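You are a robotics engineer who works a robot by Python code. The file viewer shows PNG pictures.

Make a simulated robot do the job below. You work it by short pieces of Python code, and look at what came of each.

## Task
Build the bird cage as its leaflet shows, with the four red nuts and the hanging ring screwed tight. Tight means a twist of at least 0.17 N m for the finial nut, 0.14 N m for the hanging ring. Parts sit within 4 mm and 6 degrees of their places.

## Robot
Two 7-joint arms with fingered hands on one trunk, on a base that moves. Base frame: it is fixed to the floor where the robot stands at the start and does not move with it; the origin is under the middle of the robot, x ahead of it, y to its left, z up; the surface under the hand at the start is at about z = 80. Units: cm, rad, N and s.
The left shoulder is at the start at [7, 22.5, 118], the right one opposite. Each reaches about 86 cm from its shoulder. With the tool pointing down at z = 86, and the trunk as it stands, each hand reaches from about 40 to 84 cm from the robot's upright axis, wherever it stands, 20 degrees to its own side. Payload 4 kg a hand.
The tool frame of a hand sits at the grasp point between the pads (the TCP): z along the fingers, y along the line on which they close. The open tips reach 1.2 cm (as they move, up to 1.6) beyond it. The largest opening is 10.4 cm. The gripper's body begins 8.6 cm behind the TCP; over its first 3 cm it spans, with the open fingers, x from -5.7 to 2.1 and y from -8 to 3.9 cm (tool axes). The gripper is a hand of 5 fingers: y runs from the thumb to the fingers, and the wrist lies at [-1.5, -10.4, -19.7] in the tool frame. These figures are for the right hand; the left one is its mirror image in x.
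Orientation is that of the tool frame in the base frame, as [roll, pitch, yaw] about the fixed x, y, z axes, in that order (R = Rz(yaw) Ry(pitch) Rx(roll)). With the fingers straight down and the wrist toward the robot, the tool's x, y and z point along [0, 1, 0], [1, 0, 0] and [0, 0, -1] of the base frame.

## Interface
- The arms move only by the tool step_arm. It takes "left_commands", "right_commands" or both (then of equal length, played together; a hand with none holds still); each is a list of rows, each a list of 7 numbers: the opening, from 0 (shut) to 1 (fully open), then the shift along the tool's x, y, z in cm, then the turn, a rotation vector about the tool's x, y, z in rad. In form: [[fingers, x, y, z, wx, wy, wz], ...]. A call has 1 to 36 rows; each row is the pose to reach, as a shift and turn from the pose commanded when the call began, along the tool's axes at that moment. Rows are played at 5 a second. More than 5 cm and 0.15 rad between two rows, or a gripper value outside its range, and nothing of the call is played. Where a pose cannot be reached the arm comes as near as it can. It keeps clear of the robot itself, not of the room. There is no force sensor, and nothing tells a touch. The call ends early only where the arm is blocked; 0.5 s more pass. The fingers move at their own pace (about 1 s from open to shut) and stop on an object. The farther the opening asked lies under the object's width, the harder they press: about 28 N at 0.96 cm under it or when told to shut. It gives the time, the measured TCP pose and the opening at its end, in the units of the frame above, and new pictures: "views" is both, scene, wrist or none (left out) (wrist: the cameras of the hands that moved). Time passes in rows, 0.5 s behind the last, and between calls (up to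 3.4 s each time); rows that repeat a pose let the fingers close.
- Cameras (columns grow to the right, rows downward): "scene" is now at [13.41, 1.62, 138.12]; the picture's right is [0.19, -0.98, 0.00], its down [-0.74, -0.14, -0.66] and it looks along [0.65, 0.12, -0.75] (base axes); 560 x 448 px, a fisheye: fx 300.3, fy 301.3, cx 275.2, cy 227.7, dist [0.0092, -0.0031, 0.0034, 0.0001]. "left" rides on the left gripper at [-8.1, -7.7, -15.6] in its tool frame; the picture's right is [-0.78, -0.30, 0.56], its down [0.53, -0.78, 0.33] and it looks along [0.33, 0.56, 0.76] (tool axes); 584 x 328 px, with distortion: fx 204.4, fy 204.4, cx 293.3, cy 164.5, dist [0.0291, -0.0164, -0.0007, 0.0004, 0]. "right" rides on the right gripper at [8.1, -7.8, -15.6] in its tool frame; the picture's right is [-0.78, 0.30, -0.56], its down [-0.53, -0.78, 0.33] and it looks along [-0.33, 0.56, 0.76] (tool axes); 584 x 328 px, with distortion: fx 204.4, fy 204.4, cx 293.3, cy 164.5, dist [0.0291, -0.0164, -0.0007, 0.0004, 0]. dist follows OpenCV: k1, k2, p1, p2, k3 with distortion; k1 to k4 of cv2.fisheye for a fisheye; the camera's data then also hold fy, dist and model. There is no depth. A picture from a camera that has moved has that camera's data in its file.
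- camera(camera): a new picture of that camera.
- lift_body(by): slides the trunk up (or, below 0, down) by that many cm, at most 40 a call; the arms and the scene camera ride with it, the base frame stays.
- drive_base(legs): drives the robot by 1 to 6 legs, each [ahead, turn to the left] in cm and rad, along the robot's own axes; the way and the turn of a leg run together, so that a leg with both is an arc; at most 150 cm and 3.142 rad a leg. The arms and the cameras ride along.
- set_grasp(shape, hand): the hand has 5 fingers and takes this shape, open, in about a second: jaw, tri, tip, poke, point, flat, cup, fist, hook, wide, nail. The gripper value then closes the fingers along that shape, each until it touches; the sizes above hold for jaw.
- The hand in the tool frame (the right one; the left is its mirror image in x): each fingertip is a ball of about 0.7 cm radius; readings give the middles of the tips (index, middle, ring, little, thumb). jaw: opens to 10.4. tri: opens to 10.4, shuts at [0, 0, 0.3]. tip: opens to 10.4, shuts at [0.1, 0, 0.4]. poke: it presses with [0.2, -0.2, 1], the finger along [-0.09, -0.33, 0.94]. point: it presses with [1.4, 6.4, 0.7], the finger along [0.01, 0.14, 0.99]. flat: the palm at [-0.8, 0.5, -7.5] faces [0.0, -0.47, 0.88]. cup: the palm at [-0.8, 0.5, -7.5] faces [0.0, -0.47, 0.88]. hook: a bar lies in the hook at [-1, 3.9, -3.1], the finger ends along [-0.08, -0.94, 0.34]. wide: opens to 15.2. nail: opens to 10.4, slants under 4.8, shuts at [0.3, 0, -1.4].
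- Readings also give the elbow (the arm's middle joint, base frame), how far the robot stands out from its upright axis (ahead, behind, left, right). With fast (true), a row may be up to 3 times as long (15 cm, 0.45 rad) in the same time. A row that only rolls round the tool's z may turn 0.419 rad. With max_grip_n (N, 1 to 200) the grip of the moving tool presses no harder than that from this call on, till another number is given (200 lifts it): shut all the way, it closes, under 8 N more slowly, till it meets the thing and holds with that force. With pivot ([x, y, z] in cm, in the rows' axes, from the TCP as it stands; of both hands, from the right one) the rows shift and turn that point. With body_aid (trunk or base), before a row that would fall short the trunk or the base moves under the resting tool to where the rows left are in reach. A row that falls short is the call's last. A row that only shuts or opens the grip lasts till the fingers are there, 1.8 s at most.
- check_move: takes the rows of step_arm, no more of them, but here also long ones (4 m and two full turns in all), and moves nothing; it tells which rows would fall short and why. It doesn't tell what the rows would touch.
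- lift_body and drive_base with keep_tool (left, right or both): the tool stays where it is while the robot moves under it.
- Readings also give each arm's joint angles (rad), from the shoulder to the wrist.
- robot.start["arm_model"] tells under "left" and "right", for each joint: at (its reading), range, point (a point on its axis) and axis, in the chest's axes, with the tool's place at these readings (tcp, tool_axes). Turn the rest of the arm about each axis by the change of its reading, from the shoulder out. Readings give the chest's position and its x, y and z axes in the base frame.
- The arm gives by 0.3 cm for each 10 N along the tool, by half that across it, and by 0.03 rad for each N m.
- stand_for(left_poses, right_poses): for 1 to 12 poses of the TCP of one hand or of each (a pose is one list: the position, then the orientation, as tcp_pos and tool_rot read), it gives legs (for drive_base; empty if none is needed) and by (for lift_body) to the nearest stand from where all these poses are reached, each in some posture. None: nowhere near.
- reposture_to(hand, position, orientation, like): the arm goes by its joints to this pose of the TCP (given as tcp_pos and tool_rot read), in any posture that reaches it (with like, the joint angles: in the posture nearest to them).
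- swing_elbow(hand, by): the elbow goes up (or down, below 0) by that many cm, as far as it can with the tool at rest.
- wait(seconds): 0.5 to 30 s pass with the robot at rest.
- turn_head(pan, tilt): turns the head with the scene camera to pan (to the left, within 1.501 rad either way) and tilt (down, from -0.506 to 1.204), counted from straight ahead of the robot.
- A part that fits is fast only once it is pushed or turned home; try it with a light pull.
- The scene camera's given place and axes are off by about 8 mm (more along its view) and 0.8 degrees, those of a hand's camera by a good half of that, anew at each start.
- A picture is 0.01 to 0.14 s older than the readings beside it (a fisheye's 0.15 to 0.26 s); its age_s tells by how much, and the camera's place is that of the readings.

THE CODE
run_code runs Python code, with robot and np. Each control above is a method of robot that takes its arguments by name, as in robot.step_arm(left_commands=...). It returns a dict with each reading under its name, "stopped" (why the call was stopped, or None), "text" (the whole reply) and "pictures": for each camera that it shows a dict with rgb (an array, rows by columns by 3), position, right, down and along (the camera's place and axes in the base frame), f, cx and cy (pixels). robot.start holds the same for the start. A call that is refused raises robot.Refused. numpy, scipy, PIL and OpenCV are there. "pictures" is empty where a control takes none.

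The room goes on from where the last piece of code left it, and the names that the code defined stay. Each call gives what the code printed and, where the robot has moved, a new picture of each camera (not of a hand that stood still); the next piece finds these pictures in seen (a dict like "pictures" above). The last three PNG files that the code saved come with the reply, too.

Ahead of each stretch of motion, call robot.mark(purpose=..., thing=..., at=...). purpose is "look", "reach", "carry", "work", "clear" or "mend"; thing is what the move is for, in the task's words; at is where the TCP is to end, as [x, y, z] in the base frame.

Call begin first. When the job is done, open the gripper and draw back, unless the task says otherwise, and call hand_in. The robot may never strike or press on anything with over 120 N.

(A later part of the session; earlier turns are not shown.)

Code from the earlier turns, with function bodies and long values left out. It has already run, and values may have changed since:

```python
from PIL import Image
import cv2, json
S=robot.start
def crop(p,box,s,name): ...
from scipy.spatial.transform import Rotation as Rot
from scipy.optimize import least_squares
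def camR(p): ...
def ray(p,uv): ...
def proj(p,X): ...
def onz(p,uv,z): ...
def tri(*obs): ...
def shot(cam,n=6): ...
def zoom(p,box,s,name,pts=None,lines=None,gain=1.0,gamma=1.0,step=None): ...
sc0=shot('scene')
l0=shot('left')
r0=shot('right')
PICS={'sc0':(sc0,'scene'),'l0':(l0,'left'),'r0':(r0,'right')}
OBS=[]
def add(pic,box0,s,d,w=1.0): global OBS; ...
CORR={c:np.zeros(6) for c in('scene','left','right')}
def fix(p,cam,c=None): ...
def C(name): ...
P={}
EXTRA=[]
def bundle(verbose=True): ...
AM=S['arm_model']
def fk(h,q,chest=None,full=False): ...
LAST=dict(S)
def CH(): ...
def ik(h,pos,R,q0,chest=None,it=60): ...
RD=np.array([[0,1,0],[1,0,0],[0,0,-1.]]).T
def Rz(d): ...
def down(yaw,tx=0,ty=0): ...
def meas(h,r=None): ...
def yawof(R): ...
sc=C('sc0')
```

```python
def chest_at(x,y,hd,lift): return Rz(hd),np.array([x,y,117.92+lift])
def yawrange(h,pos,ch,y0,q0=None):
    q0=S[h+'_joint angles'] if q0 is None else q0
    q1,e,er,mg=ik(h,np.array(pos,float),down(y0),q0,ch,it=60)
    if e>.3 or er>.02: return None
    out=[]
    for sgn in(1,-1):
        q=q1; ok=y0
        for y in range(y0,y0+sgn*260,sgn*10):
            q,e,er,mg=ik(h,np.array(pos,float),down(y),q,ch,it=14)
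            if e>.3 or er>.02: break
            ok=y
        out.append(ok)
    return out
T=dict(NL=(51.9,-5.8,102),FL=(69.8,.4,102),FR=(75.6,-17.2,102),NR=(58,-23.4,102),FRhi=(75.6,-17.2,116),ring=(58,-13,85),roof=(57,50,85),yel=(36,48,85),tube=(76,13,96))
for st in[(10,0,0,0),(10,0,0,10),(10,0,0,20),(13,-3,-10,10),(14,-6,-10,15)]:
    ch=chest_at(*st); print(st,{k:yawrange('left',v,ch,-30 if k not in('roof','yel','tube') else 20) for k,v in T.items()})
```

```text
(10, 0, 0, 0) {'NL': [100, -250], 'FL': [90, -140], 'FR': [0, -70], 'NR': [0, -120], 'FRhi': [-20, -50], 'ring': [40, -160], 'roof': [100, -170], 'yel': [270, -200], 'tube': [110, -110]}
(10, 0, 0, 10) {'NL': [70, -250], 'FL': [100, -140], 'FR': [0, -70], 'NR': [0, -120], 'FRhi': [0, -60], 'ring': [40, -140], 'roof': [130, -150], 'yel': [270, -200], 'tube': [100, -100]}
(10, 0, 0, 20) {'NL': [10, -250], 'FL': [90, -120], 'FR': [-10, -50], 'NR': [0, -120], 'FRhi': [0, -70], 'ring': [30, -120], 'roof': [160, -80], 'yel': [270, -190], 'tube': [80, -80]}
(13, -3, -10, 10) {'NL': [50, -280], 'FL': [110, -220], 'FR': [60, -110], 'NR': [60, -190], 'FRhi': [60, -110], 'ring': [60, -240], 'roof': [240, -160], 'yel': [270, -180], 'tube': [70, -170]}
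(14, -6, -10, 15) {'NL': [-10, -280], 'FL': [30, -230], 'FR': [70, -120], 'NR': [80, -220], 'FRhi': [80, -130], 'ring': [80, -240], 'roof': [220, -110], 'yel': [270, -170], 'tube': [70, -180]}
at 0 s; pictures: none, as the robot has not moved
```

```python
zoom(sc0,(0,280,560,448),2.4,'a.png',gamma=.8)
U=Rz(18.7)
for uv,z in[((200,316),80.6),((200,346),20),((200,346),15),((275,417),25),((275,417),35),((390,335),0),((390,335),15)]: print(uv,z,onz(sc,uv,z),onz(sc,uv,z)@U)
T['rack']=(66,31,97); T['left']=(61,-2.7,98); T['right']=(66.8,-20.3,98)
for st in[(11.8,-1.8,-17,0),(11.8,-1.8,-17,8),(10.8,-2.2,-23,5)]:
    ch=chest_at(*st); print(st,{k:yawrange('left',v,ch,-30 if k not in('roof','yel','tube') else 20) for k,v in T.items()})
```

```text
(200, 316) 80.6 [36.33 22.91 80.6 ] [41.76 10.05 80.6 ]
(200, 346) 20 [47.04 40.59 20.  ] [57.57 23.37 20.  ]
(200, 346) 15 [48.45 42.23 15.  ] [59.43 24.46 15.  ]
(275, 417) 25 [25.01  4.8  25.  ] [25.23 -3.47 25.  ]
(275, 417) 35 [24.01  4.57 35.  ] [24.21 -3.37 35.  ]
(390, 335) 0 [ 74.83 -43.81   0.  ] [ 56.84 -65.49   0.  ]
(390, 335) 15 [ 68.18 -38.8   15.  ] [ 52.15 -58.61  15.  ]
(11.8, -1.8, -17, 0) {'NL': [100, -280], 'FL': [110, -170], 'FR': [70, -120], 'NR': [80, -190], 'FRhi': [50, -110], 'ring': [10, -260], 'roof': [250, -170], 'yel': [270, -130], 'tube': [130, -150], 'rack': [150, -130], 'left': [80, -250], 'right': [80, -170]}
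(11.8, -1.8, -17, 8) {'NL': [50, -280], 'FL': [100, -230], 'FR': [70, -120], 'NR': [90, -200], 'FRhi': [60, -120], 'ring': [60, -250], 'roof': [240, -160], 'yel': [270, -180], 'tube': [70, -200], 'rack': [60, -200], 'left': [70, -250], 'right': [90, -160]}
(10.8, -2.2, -23, 5) {'NL': None, 'FL': [100, -230], 'FR': [80, -130], 'NR': [80, -210], 'FRhi': [60, -130], 'ring': [10, -260], 'roof': [250, -160], 'yel': [270, -170], 'tube': [70, -170], 'rack': [80, -150], 'left': [70, -260], 'right': [90, -180]}
at 0 s; pictures: a.png
```

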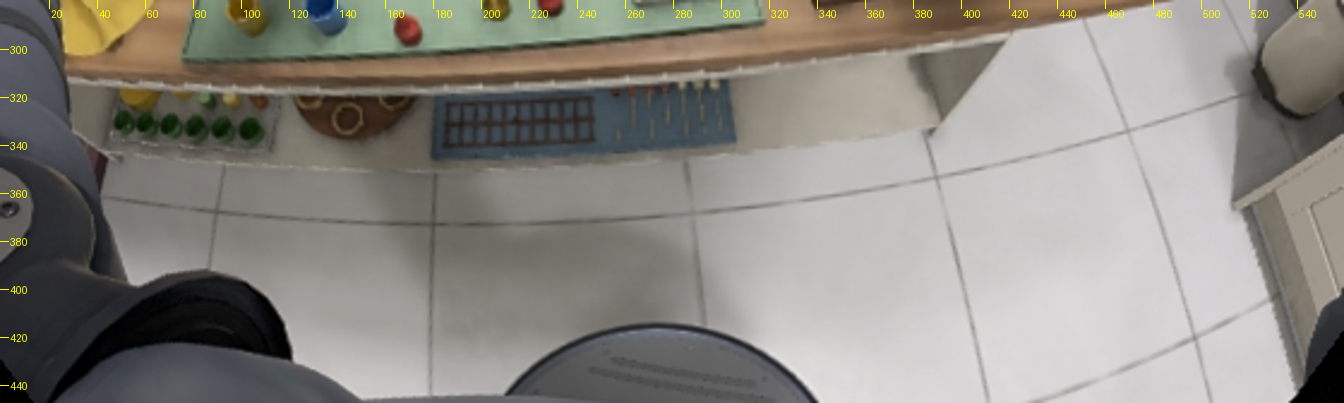

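```python
CMD={}
def topose(pos,R,ref=0):
    best=None
    def f(x): return Rot.from_matrix(down(*x).T@R).as_rotvec()
    x=least_squares(f,[yawof(R),0,0]).x
    x[0]+=360*np.round((ref-x[0])/360)
    return np.r_[pos,x]
def sync(h,o=None):
    p,R=meas(h); old=CMD.get(h,np.array([0,0,0,0,0,0,1.]))
    CMD[h]=np.r_[topose(p,R,old[3]),old[6] if o is None else o]
def upd(r):
    LAST.update({k:v for k,v in r.items() if k not in('pictures',)}); 
    if r.get('stopped'): print('STOPPED',r['stopped'])
    return r
def W(h,base=None,**k):
    w=(CMD[h] if base is None else base[:7]).copy()
    if 'p' in k: w[:3]=k['p']
    if 'xy' in k: w[:2]=k['xy'][:2]
    if 'd' in k: w[:3]+=np.array(k['d'],float)
    for n,i in dict(z=2,yaw=3,tx=4,ty=5,o=6).items():
        if n in k: w[i]=k[n]
    return np.r_[w,k.get('v',4.0),k.get('w',7.5)]
def path(h,*ws):
    out=[]; b=CMD[h]
    for k in ws: b=W(h,b,**k); out.append(b)
    return out
def plan(h,ws,smooth=True):
    cur=CMD[h].copy(); L=[]
    for w in path(h,*ws):
        t=w[:7]; n=int(np.ceil(max(np.linalg.norm(t[:3]-cur[:3])/w[7],np.linalg.norm(t[3:6]-cur[3:6])/w[8],1)-1e-6))
        L+=[cur+(t-cur)*(i+1)/n for i in range(n)]; cur=t
    L=np.array(L)
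    if smooth and len(L)>2:
        A=np.r_[[CMD[h]]*2,L,[L[-1]]*2]; L=(A[:-2]*.25+A[1:-1]*.5+A[2:]*.25)
    return L
def rows(c,L):
    R0=down(*c[3:6]); out=[]; prev=np.zeros(3)
    for w in L:
        rv=Rot.from_matrix(R0.T@down(*w[3:6])).as_rotvec()
        a=np.linalg.norm(rv)
        if a>1e-6:
            alt=rv*(1-2*np.pi/a)
            if np.linalg.norm(alt-prev)<np.linalg.norm(rv-prev): rv=alt
        prev=rv
        out.append([float(np.clip(w[6],0,1))]+[float(x) for x in np.r_[R0.T@(w[:3]-c[:3]),rv]])
    return out
def status(h):
    p,R=meas(h); c=CMD[h]
    e=np.degrees(Rot.from_matrix(R@down(*c[3:6]).T).as_rotvec())
    print(h,'t',LAST['time_s'],'cmd',c,'| err',p-c[:3],'rot',e,'open',LAST[h+'_opening'],'q',np.array(LAST[h+'_joint angles']),'elb',LAST[h+'_elbow'])
def play(Ls,**kw):
    n=max(len(L) for L in Ls.values())
    Ls={h:np.r_[L,[L[-1]]*(n-len(L))] if len(L)<n else L for h,L in Ls.items()}
    for i in range(0,n,36):
        a={h+'_commands':rows(CMD[h],L[i:i+36]) for h,L in Ls.items()}
        r=upd(robot.step_arm(**a,**kw))
        for h,L in Ls.items(): CMD[h]=L[i:i+36][-1].copy()
        if r.get('stopped'): print(r['text']); break
    for h in Ls: status(h)
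    return r
def go(h,*ws,smooth=True,**kw): return play({h:plan(h,ws,smooth)},**kw)
def chk(h,*ws):
    L=np.array([w[:7] for w in path(h,*ws)])
    r=robot.check_move(**{h+'_commands':rows(CMD[h],L)}); print(r['text'][:900]); return r
def snap(cam,name,n=5):
    PICS[name]=(shot(cam,n),cam); return C(name)
sync('left',1.);sync('right',1.)
robot.mark(purpose='reach',thing='yellow cup (stand within reach of the cage and the parts)',at=[50.8,33.5,109.3])
r=upd(robot.drive_base(legs=[[12,-0.30]],keep_tool='left')); print(r['text'])
sync('left');sync('right');status('left');status('right')
```

```text
time_s: 4.3
left_tcp_pos: [50.85, 33.19, 109.32]
left_tool_rot: [-3.137, -0.003, 1.568]
left_opening: 10.34
left_shape: jaw
left_fingertips: [[-0.65, 5.83, 0.3], [1.15, 5.81, 0.38], [2.85, 6.01, 0.01], [4.25, 5.75, -1.92], [0.01, -5.91, 0.21]]
left_joint angles: [-0.428, 1.009, 1.395, 2.454, 1.422, -2.011, 0.518]
left_elbow: [27.9, 47.01, 103.5]
right_tcp_pos: [69.51, -27.05, 112.35]
right_tool_rot: [-3.138, 0.0, 1.266]
right_opening: 10.34
right_shape: jaw
right_fingertips: [[0.6, 5.75, 0.3], [-1.16, 5.9, 0.36], [-2.76, 5.9, -0.04], [-4.22, 5.75, -1.92], [0.01, -5.88, 0.19]]
right_joint angles: [1.618, 0.394, -1.201, 1.506, -2.122, 1.634, -2.152]
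right_elbow: [38.14, -44.96, 120.15]
trunk travel left (down, up): [-67.7, 26.3]
robot x, y, heading: [11.97, -2.0, -0.306]
stands out: [70.3, 27.0, 58.0, 41.1]
chest position: [11.87, -1.9, 118.12]
chest axes: [[0.954, -0.2997, 0.0], [0.2997, 0.954, -0.0001], [0.0001, 0.0001, 1.0]]
head pan, tilt: [0.188, 0.846]
left t 4.3 cmd [ 50.85  33.19 109.32  -0.16   0.26   0.17   1.  ] | err [0. 0. 0.] rot [-0. -0.  0.] open 10.34 q [-0.43  1.01  1.4   2.45  1.42 -2.01  0.52] elb [27.9, 47.01, 103.5]
right t 4.3 cmd [ 69.51 -27.05 112.35 -17.46   0.21   0.     1.  ] | err [0. 0. 0.] rot [ 0.  0. -0.] open 10.34 q [ 1.62  0.39 -1.2   1.51 -2.12  1.63 -2.15] elb [38.14, -44.96, 120.15]
at 4 s; pictures: scene, right
```

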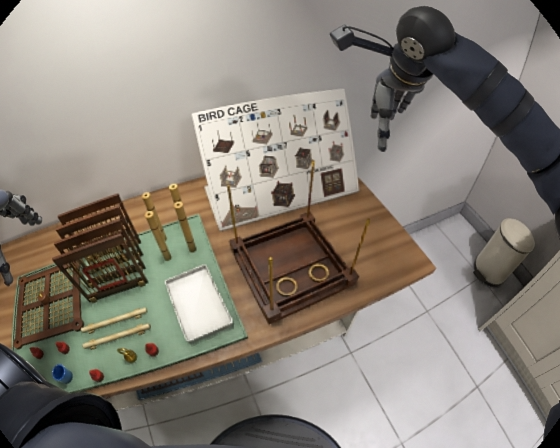

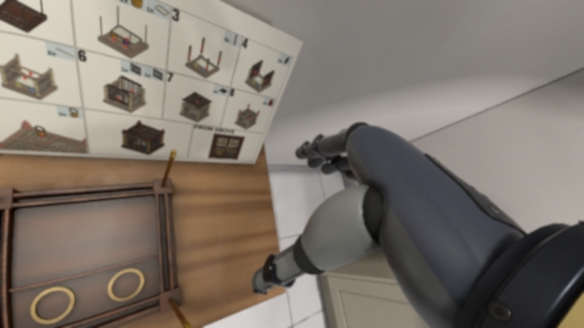

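```python
snap('scene','sc1',10); snap('right','r1',10)
def rectify(p,corners_uv,name,s=40,g=1):
    # undistorted homography from four corners TL,TR,BR,BL
    n=ray(p,np.array(corners_uv,float))@camR(p); n=n[:,:2]/n[:,2:]
    Wd,Ht=1500,1150
    H=cv2.getPerspectiveTransform(np.float32([[0,0],[Wd,0],[Wd,Ht],[0,Ht]]),np.float32(n))
    yy,xx=np.mgrid[:Ht,:Wd]; c=np.c_[xx.ravel(),yy.ravel(),np.ones(xx.size)]@H.T; c=c/c[:,2:]
    uv=proj(p,c@camR(p).T+p['position']).reshape(Ht,Wd,2).astype(np.float32)
    a=p['rgb'].astype(np.float32); a=np.clip(a+g*(a-cv2.GaussianBlur(a,(0,0),1.0)),0,255)
    im=cv2.remap(a,uv[...,0],uv[...,1],cv2.INTER_LANCZOS4)
    Image.fromarray(np.clip(255*(np.clip(im,0,255)/255)**.75,0,255).astype(np.uint8)).save(name)
rectify(C('sc1'),[(192,112),(345,89),(358,193),(222,229)],'a.png',g=.7)
rectify(C('r1'),[(-60,-150),(303,41),(255,164),(-60,150)],'b.png',g=2)
zoom(C('sc1'),(210,145,385,330),7,'c.png',gamma=.7)
```

```text
at 4 s; pictures: a.png, b.png, c.png
```

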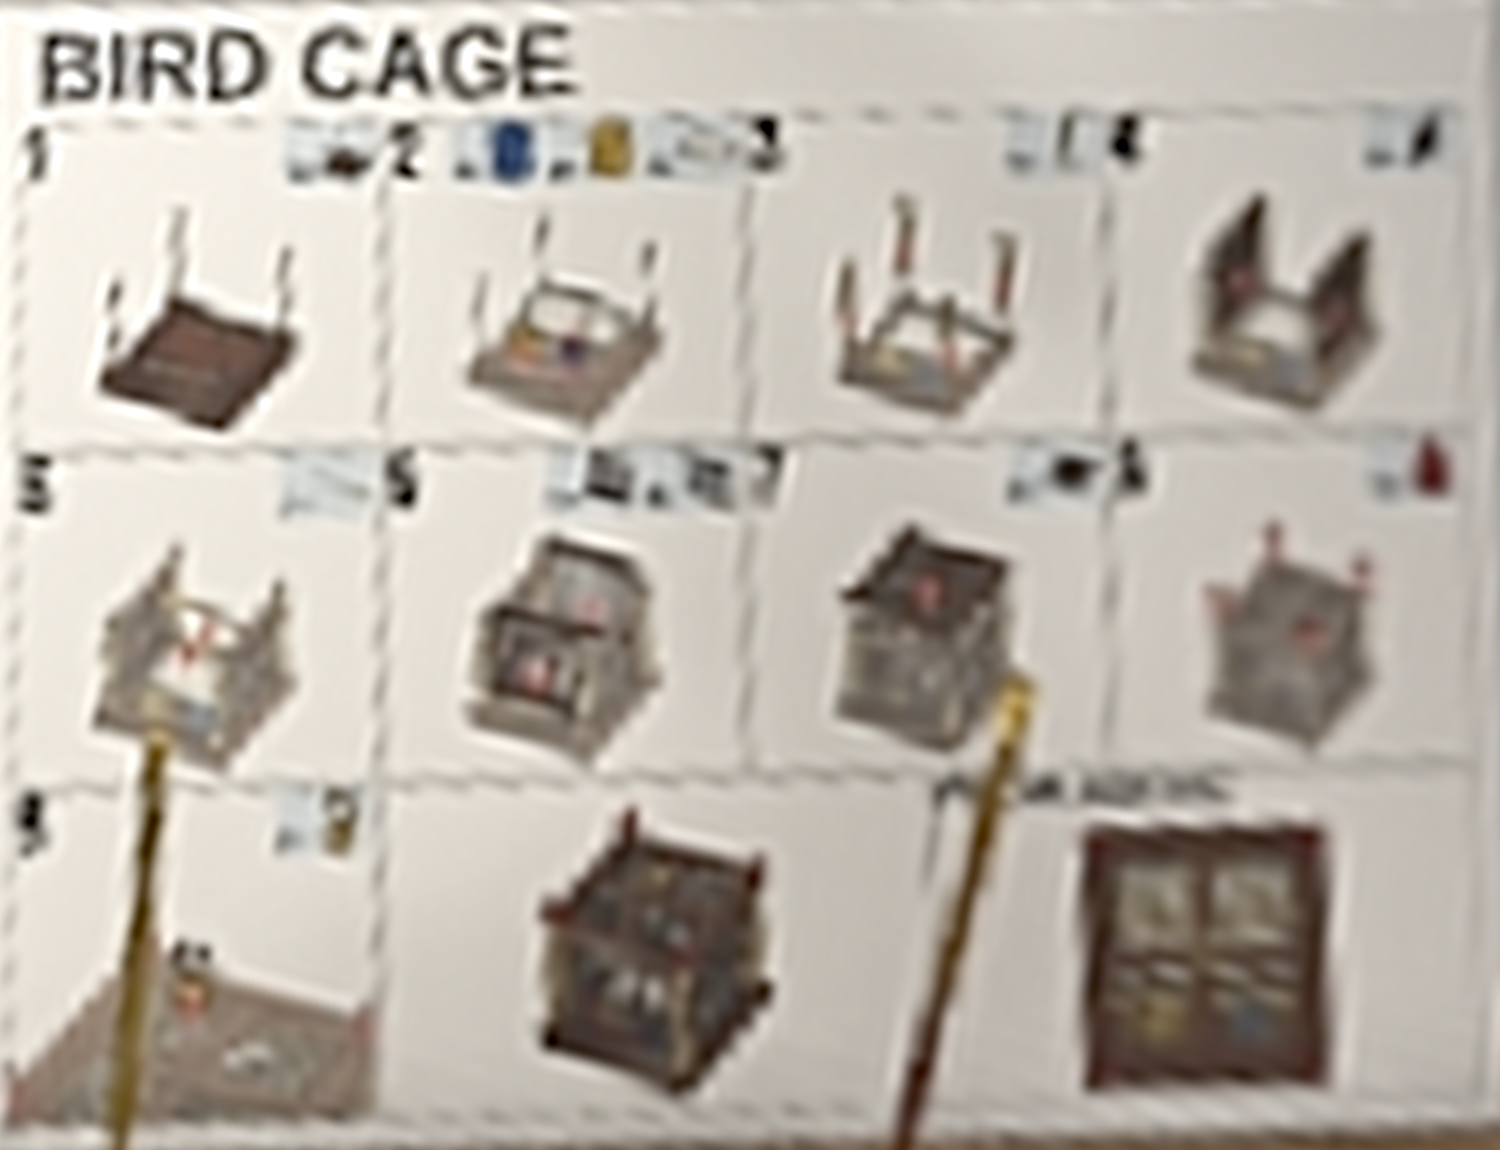

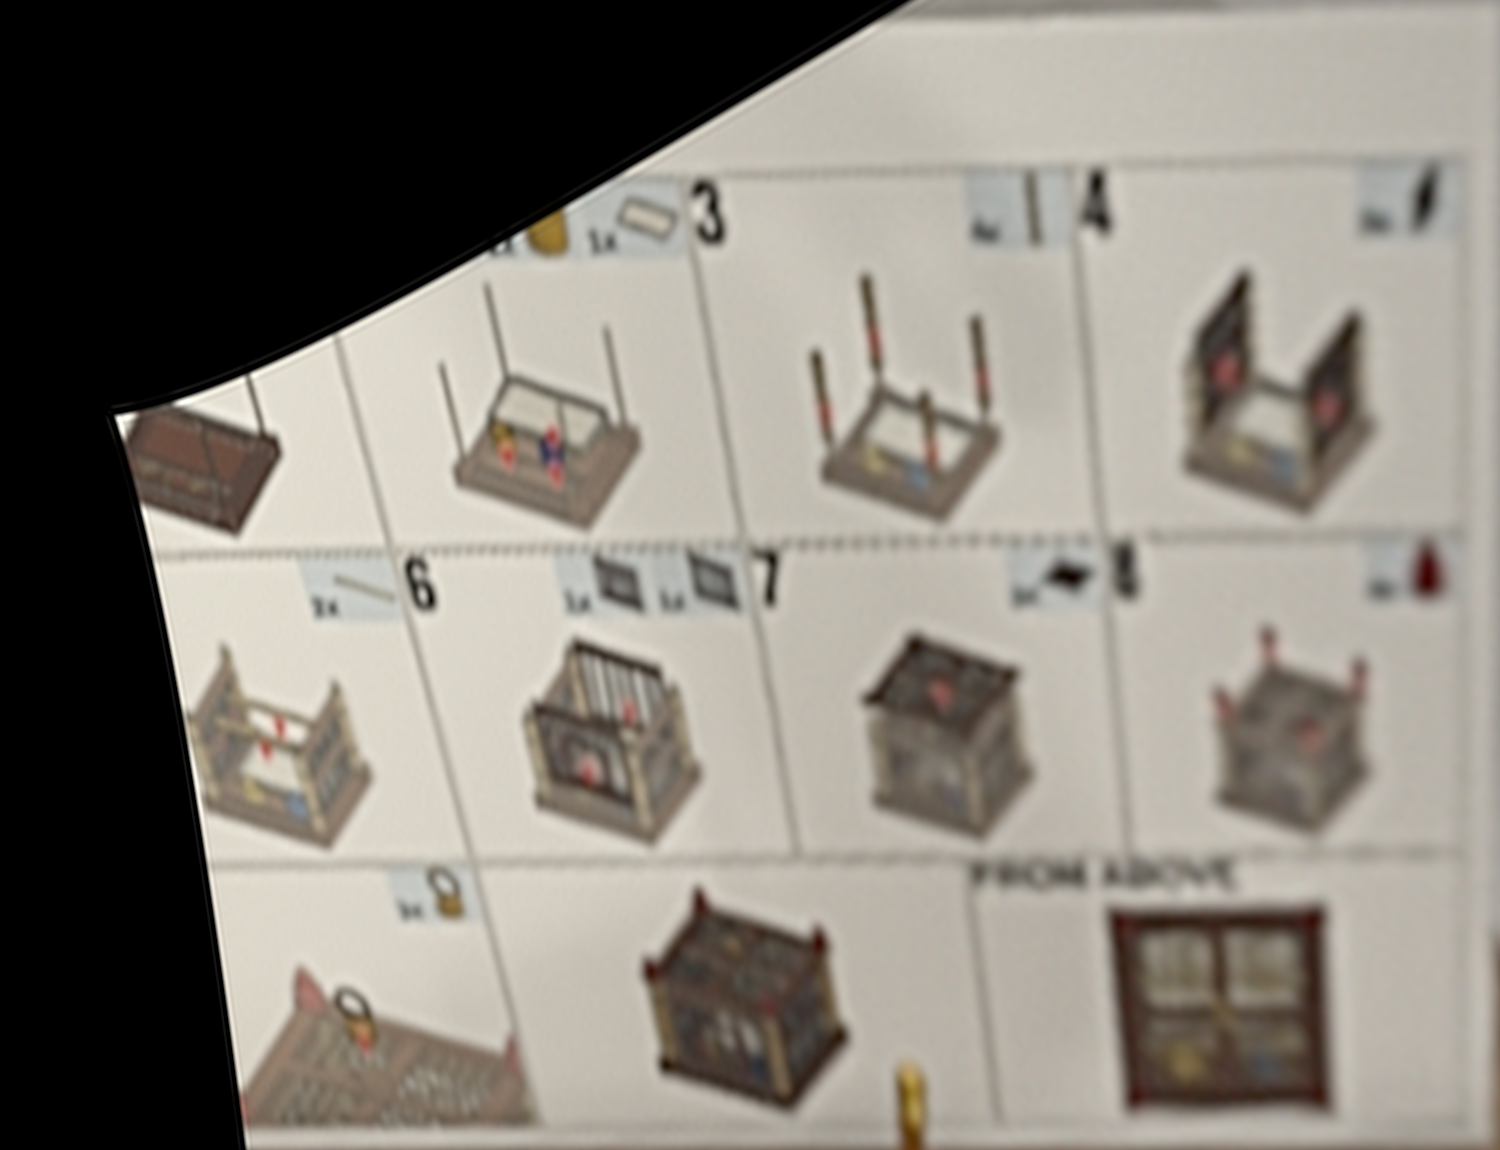

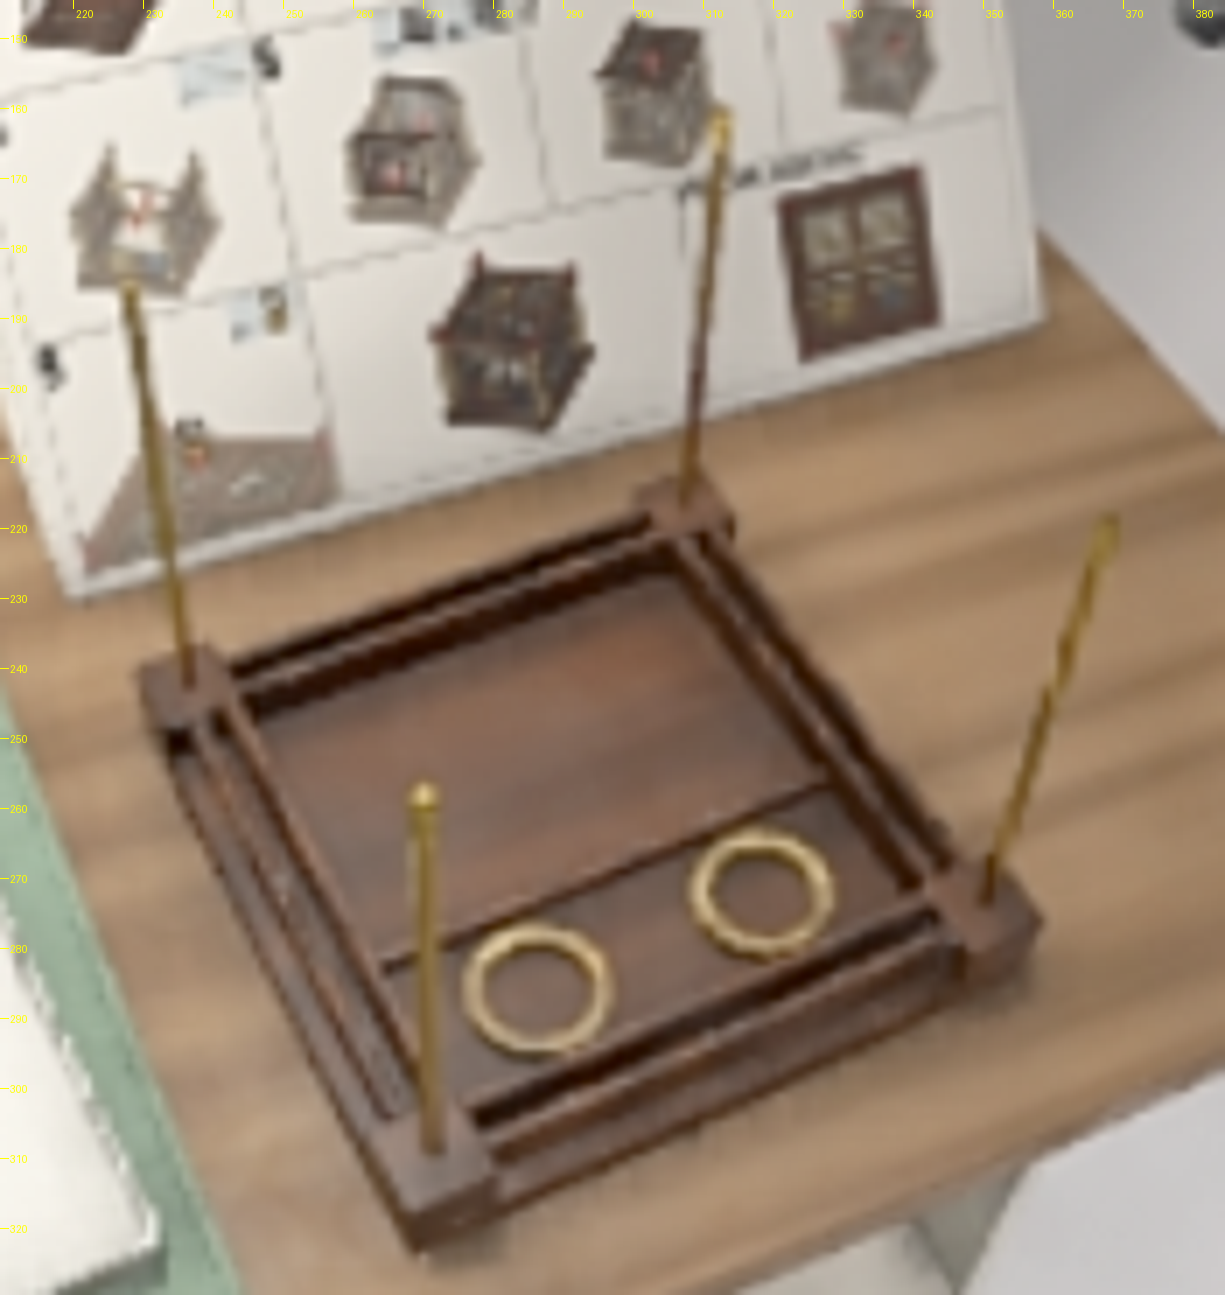

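```python
add('sc1',(210,145),7,dict(bFL=(189,687),bNL=(431,1152),bFR=(686,506),bNR=(984,904),rFL=(128,287),rNL=(423,792),rFR=(723,116),rNR=(1108,523),ringL=(538,988),ringR=(762,892)))
zoom(C('r1'),(0,140,230,328),6,'a.png',gamma=.7)
zoom(C('sc1'),(0,255,180,400),8,'b.png',gamma=.7)
zoom(C('sc1'),(45,175,245,350),7,'c.png',gamma=.7)
```

```text
at 4 s; pictures: a.png, b.png, c.png
```

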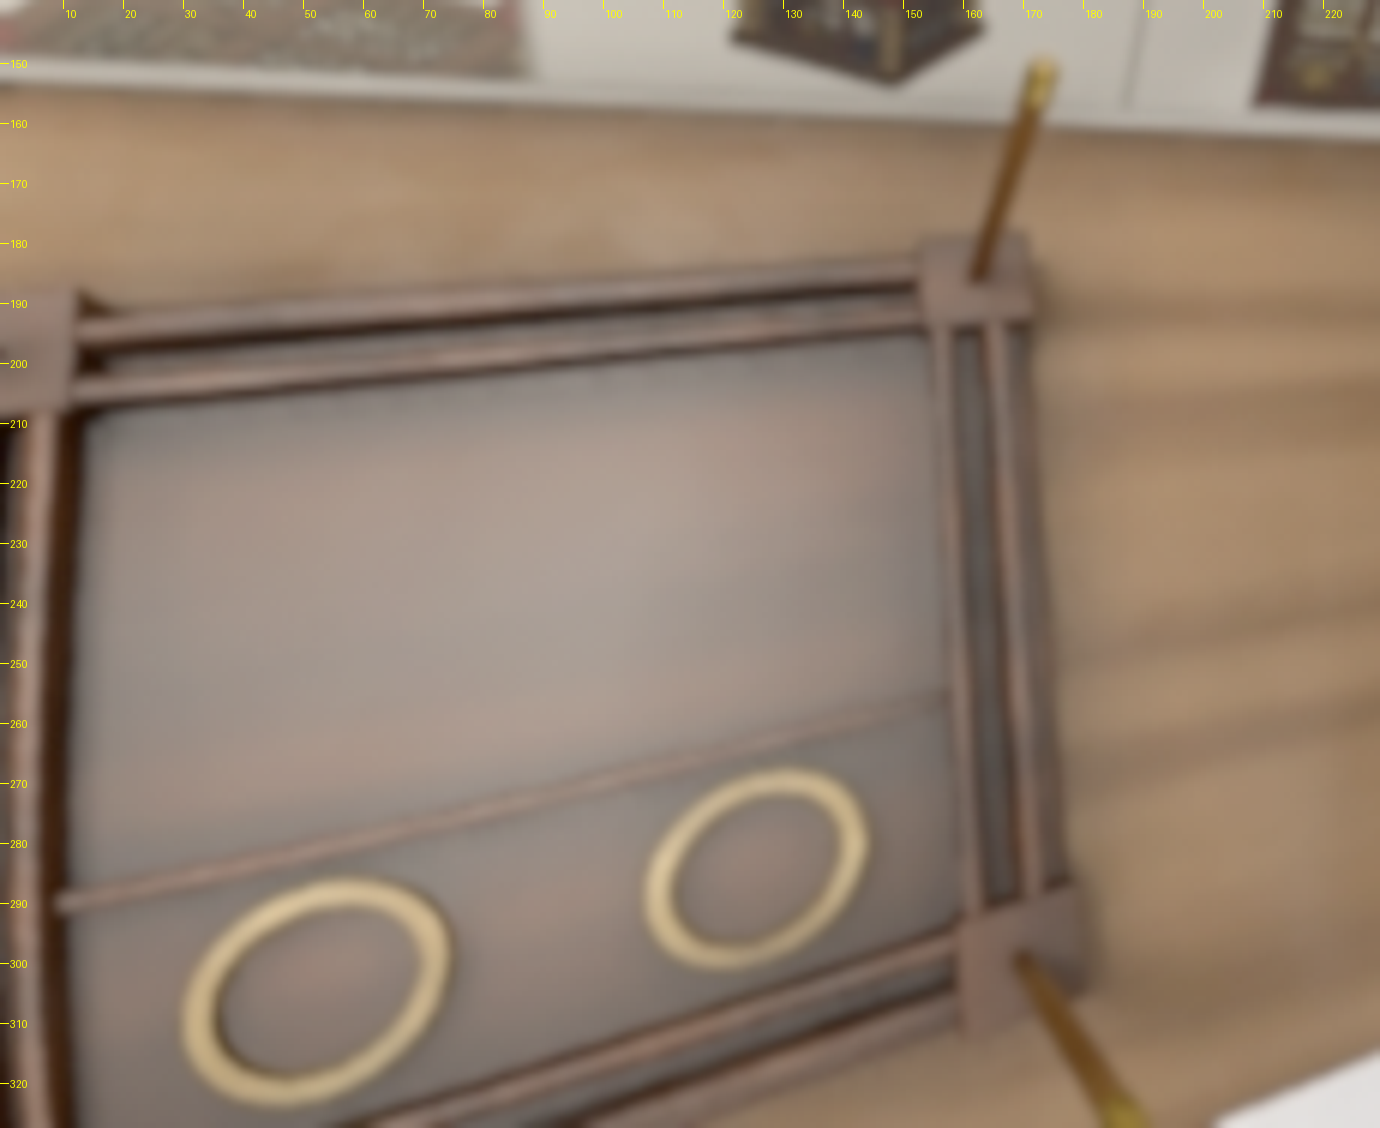

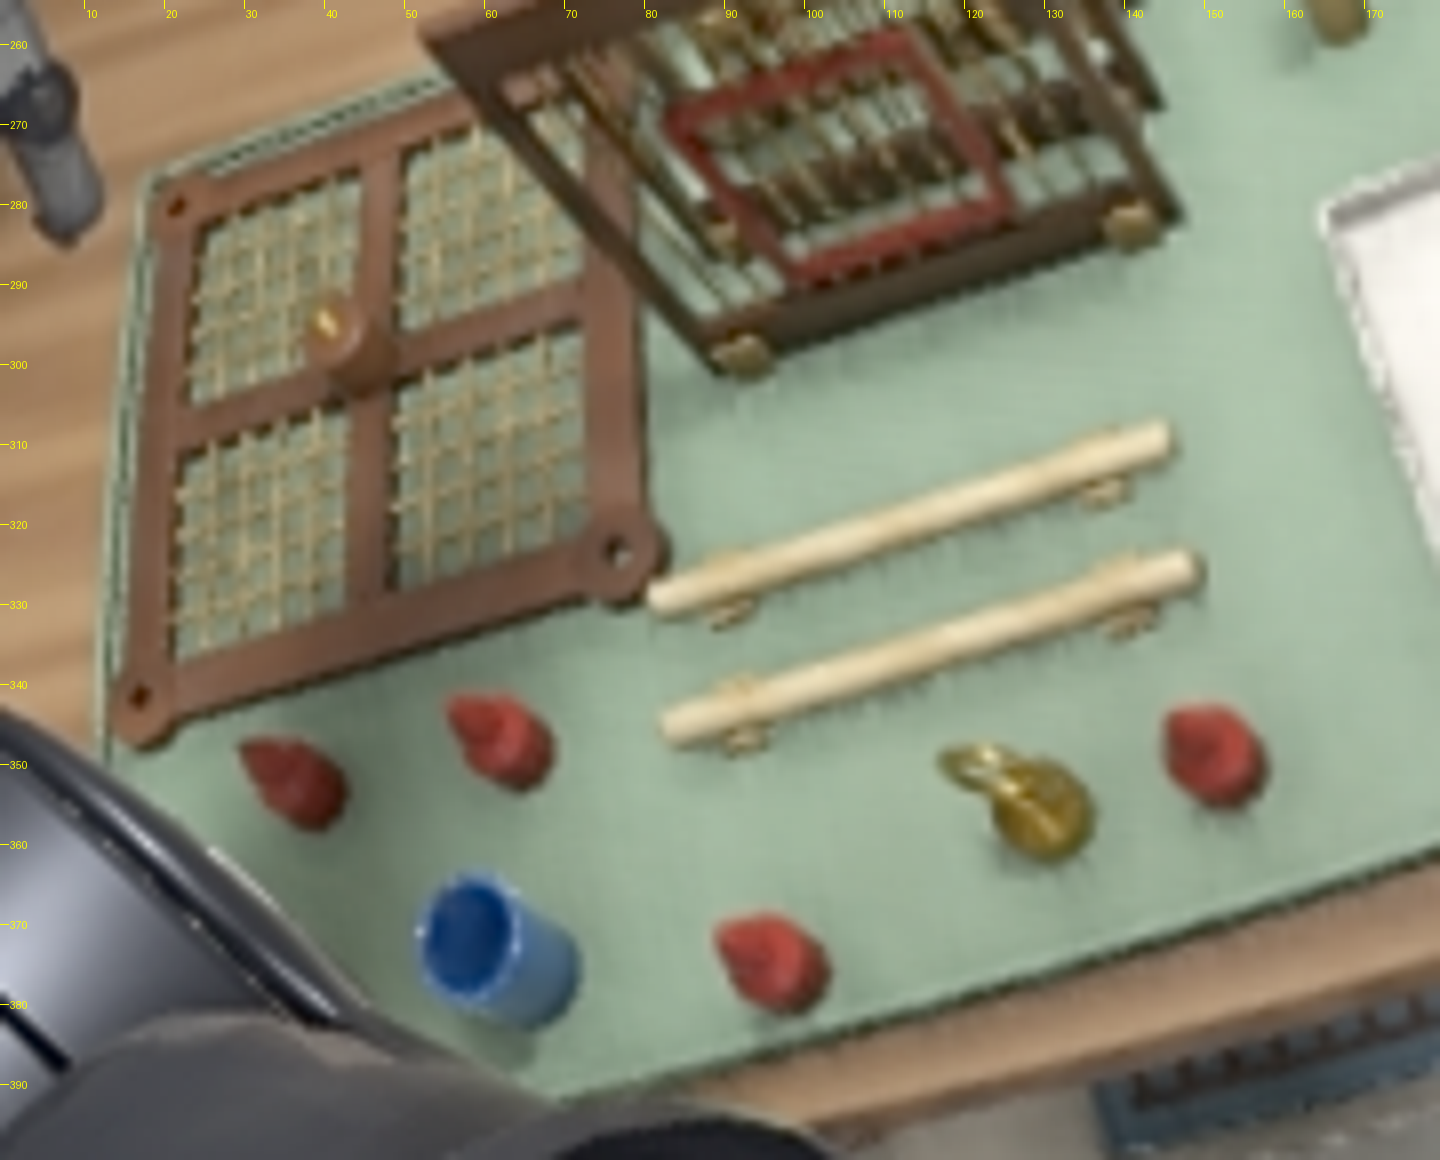

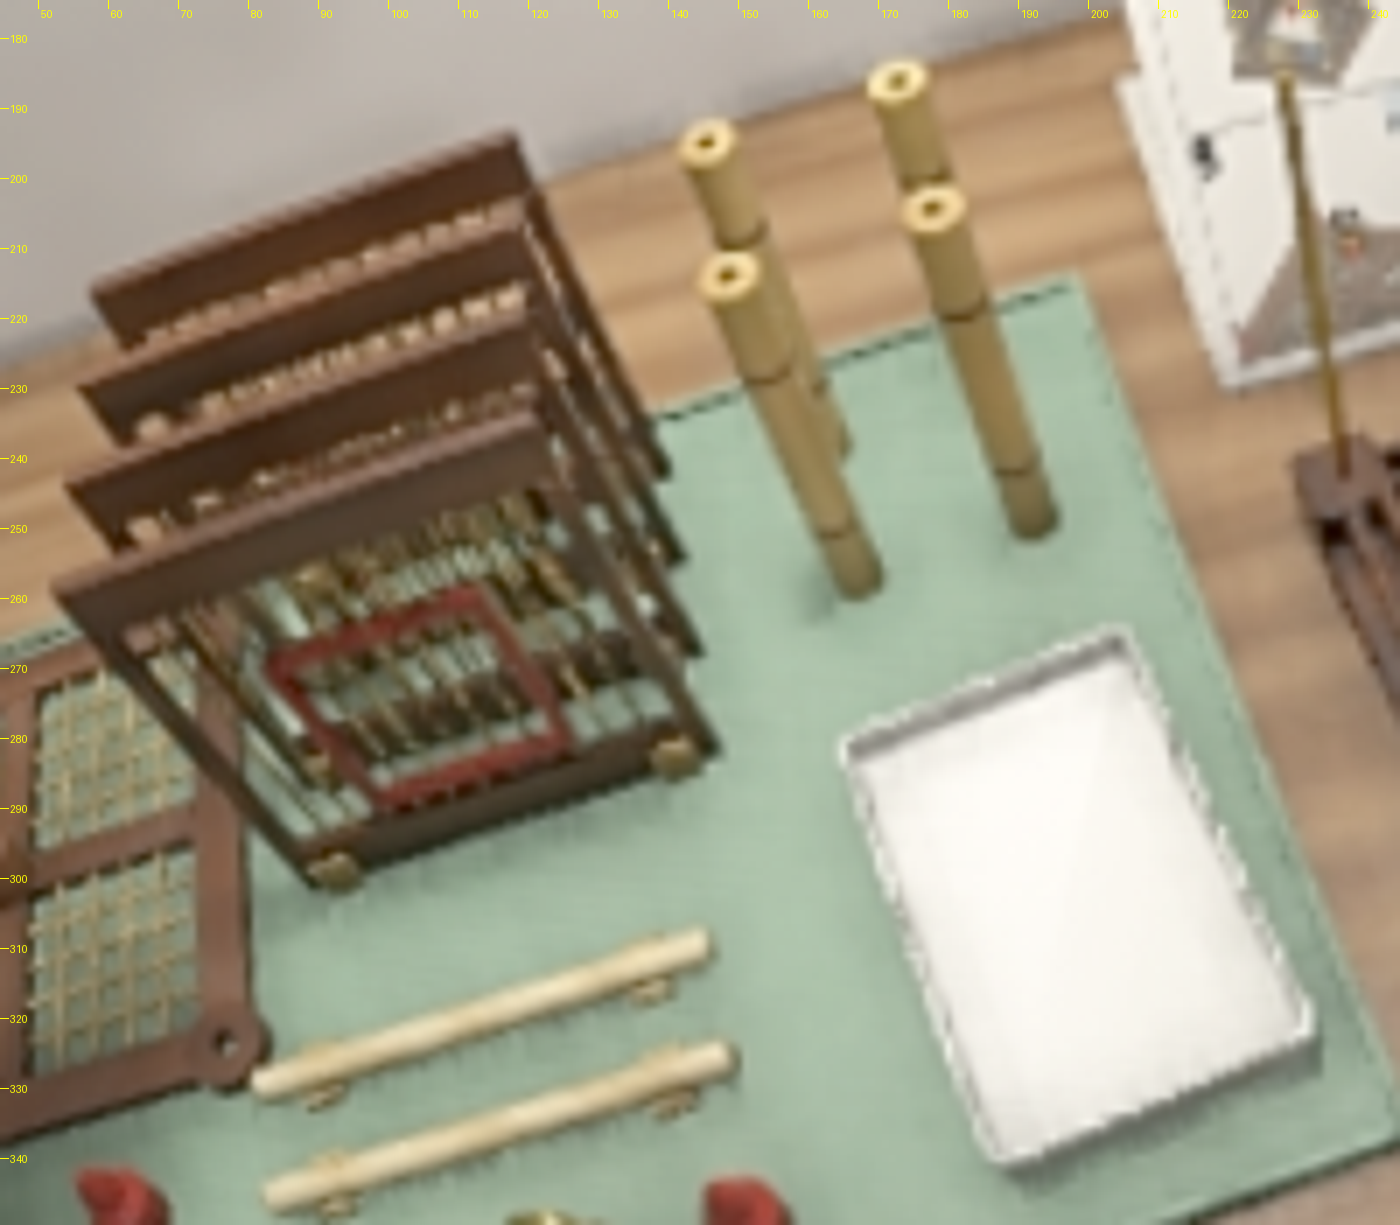

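```python
add('r1',(0,140),6,dict(bFR=(977,279),bNR=(1020,958),rFR=(1044,70),ringL=(317,992),ringR=(755,869)))
add('sc1',(0,255),8,dict(rfNR=(617,550),rfNL=(140,696),rfFL=(178,206),p1L=(650,601),p1R=(1170,437),p2L=(663,729),p2R=(1197,567),blue=(468,937)))
add('sc0',(70,185),8,dict(rfFL=(338,137)))
add('sc1',(45,175),7,dict(tNL=(728,274),tNR=(932,208),tFL=(707,141),tFR=(898,80),trFL=(842,741),trFR=(1124,628),trNR=(1314,1022),trNL=(998,1160),matFR=(1078,270)))
add('sc1',(45,175),7,dict(w1L=(52,589),w2L=(67,482),w3L=(77,384),w4L=(90,291),w4R=(515,133),w3R=(523,214),w2R=(533,308),w1R=(544,413)),.6)
PN={}   # per picture pose noise
KNOWN=[] # (pic, xyz, uv, weight)
def C(name):
    p,c=PICS[name]; return fix(p,c,CORR[c]+PN.get(name,0))
from scipy.sparse import lil_matrix
def bundle(verbose=True):
    names=sorted({o[1] for o in OBS if sum(1 for k in OBS if k[1]==o[1])>1})
    obs=[o for o in OBS if o[1] in names]
    X0=np.array([tri(*[(C(o[0]),o[2]) for o in obs if o[1]==n])[0] for n in names])
    cams=['scene','left','right']; sig={'scene':[.5,.5,.8,.01,.01,.01],'left':[.3,.3,.45,.006,.006,.006],'right':[.3,.3,.45,.006,.006,.006]}
    pics=sorted({o[0] for o in obs}|{k[0] for k in KNOWN}); npi=len(pics); o0=18+6*npi
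    grp={k:[o for o in obs if o[0]==k] for k in pics}
    def f(x,det=False):
        cs={c:x[6*i:6*i+6] for i,c in enumerate(cams)}; X=dict(zip(names,x[o0:].reshape(-1,3))); r=[]; D=[]
        for j,k in enumerate(pics):
            p,c=PICS[k]; pn=x[18+6*j:24+6*j]; q=fix(p,c,cs[c]+pn); g=grp[k]; kn=[o for o in KNOWN if o[0]==k]
            e=proj(q,np.array([X[o[1]] for o in g]+[o[1] for o in kn]))-np.array([o[2] for o in g+kn])
            r.append((e*np.array([o[3] for o in g+kn])[:,None]/.35).ravel()); D+=[(k,o[1],ee) for o,ee in zip(g+kn,e)]
            r.append(pn/np.array([.06,.06,.06,.002,.002,.002]))
        if det: return D
        for c in cams: r.append(cs[c]/sig[c])
        for fn in EXTRA: r.append(np.atleast_1d(fn(X,cs)))
        return np.concatenate(r)
    s=least_squares(f,np.r_[np.concatenate([CORR[c] for c in cams]),np.concatenate([PN.get(k,np.zeros(6)) for k in pics]),X0.ravel()],loss='soft_l1',f_scale=2.5,x_scale='jac',max_nfev=15)
    sd=np.sqrt(np.diag(np.linalg.pinv(s.jac.T@s.jac)))
    for i,c in enumerate(cams): CORR[c]=s.x[6*i:6*i+6]; print(c,CORR[c][:3],np.degrees(CORR[c][3:]),'sd',sd[6*i:6*i+3])
    for j,k in enumerate(pics): PN[k]=s.x[18+6*j:24+6*j]
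    P.update(dict(zip(names,s.x[o0:].reshape(-1,3))))
    D=f(s.x,True); print('rms',np.sqrt(np.mean([d[2]**2 for d in D])),[(d[0],d[1],d[2]) for d in D if np.abs(d[2]).max()>.9])
    for n,e in zip(names,sd[o0:].reshape(-1,3)):
        if verbose is True or (verbose and any(n.startswith(v) for v in verbose)): print(n,P[n],e)
def vert(X,cs): return np.concatenate([(X['r'+k][:2]-X['b'+k][:2])/.05 for k in('FL','FR','NL','NR')]+[[(X['b'+k][2]-X['bFL'][2])/.03 for k in('FR','NL','NR')],[(X['r'+k][2]-X['rFL'][2])/.1 for k in('FR','NL','NR')],[(X['t'+k][2]-X['tFL'][2])/.03 for k in('FR','NL','NR')]])
EXTRA=[vert]
bundle()
def tips(h,r=None):
    r=r or LAST; p,R=meas(h,r); return np.array(r[h+'_fingertips'])@R.T+p
zoom(C('sc0'),(100,110,180,190),10,'a.png',pts=tips('left',S),gamma=.6)
zoom(C('sc0'),(355,80,435,160),10,'b.png',pts=tips('right',S),gamma=.6)
zoom(C('l0'),(220,110,360,310),6,'c.png',pts=tips('left',S),gamma=.6)
```

```text
scene [-0.2   0.44  0.5 ] [ 0.58 -0.46 -0.14] sd [0.2  0.24 0.3 ]
left [-0.26 -0.07 -0.43] [-0.12 -0.22  0.17] sd [0.25 0.22 0.34]
right [0.25 0.13 0.87] [ 0.17  0.28 -0.42] sd [0.22 0.23 0.33]
rms 0.2844675251841704 [('l0', 'w2L', array([-0.03,  1.07])), ('r0', 'trNR', array([-0.44, -1.16])), ('sc0', 'bNR', array([-0.23,  0.94]))]
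bFL [70.18  0.32 83.41] [0.34 0.24 0.45]
bFR [ 76.46 -17.62  83.41] [0.36 0.26 0.45]
bNL [52.16 -6.01 83.4 ] [0.26 0.21 0.45]
bNR [ 58.5  -23.96  83.42] [0.28 0.24 0.45]
blue [38.68 39.44 84.09] [0.29 0.34 0.46]
matFR [82.61 10.61 81.73] [0.47 0.29 0.55]
matNR [47.65 -0.7  81.17] [0.25 0.21 0.46]
p1L [49.59 37.03 81.84] [0.32 0.34 0.48]
p1R [54.82 21.21 81.66] [0.31 0.27 0.46]
p2L [45.82 35.79 81.82] [0.3  0.33 0.47]
p2R [50.97 19.95 81.66] [0.29 0.26 0.46]
rFL [ 70.18   0.35 100.51] [0.34 0.23 0.38]
rFR [ 76.47 -17.6  100.45] [0.35 0.25 0.38]
rNL [ 52.14  -6.02 100.64] [0.26 0.2  0.37]
rNR [ 58.5  -23.96 100.49] [0.28 0.24 0.38]
rfFL [63.55 63.01 81.73] [0.69 0.94 0.84]
rfNL [45.29 56.91 81.89] [0.35 0.5  0.52]
rfNR [51.22 38.87 81.63] [0.33 0.35 0.49]
ringL [57.83 -9.83 82.28] [0.28 0.22 0.46]
ringR [ 60.49 -17.33  82.25] [0.29 0.23 0.46]
tFL [75.23 19.72 96.2 ] [0.38 0.28 0.39]
tFR [77.22 13.55 96.2 ] [0.38 0.26 0.39]
tNL [69.03 17.71 96.2 ] [0.35 0.26 0.39]
tNR [71.04 11.55 96.2 ] [0.35 0.25 0.39]
trFL [61.33 17.07 82.78] [0.32 0.26 0.45]
trFR [65.13  7.82 82.56] [0.33 0.24 0.46]
trNL [46.75 11.14 82.62] [0.26 0.23 0.44]
trNR [50.51  1.94 82.53] [0.27 0.21 0.45]
w1L [57.55 37.26 97.74] [0.37 0.37 0.46]
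w1R [62.91 21.84 97.5 ] [0.35 0.27 0.42]
w2L [61.69 38.32 97.9 ] [0.43 0.39 0.48]
w2R [67.12 23.34 97.41] [0.39 0.28 0.43]
w3L [65.24 39.36 98.24] [0.81 0.74 0.74]
w3R [70.87 24.59 97.75] [0.44 0.29 0.45]
w4L [69.64 40.95 98.01] [0.92 0.79 0.77]
w4R [74.74 25.99 97.76] [0.49 0.31 0.46]
at 4 s; pictures: a.png, b.png, c.png
```

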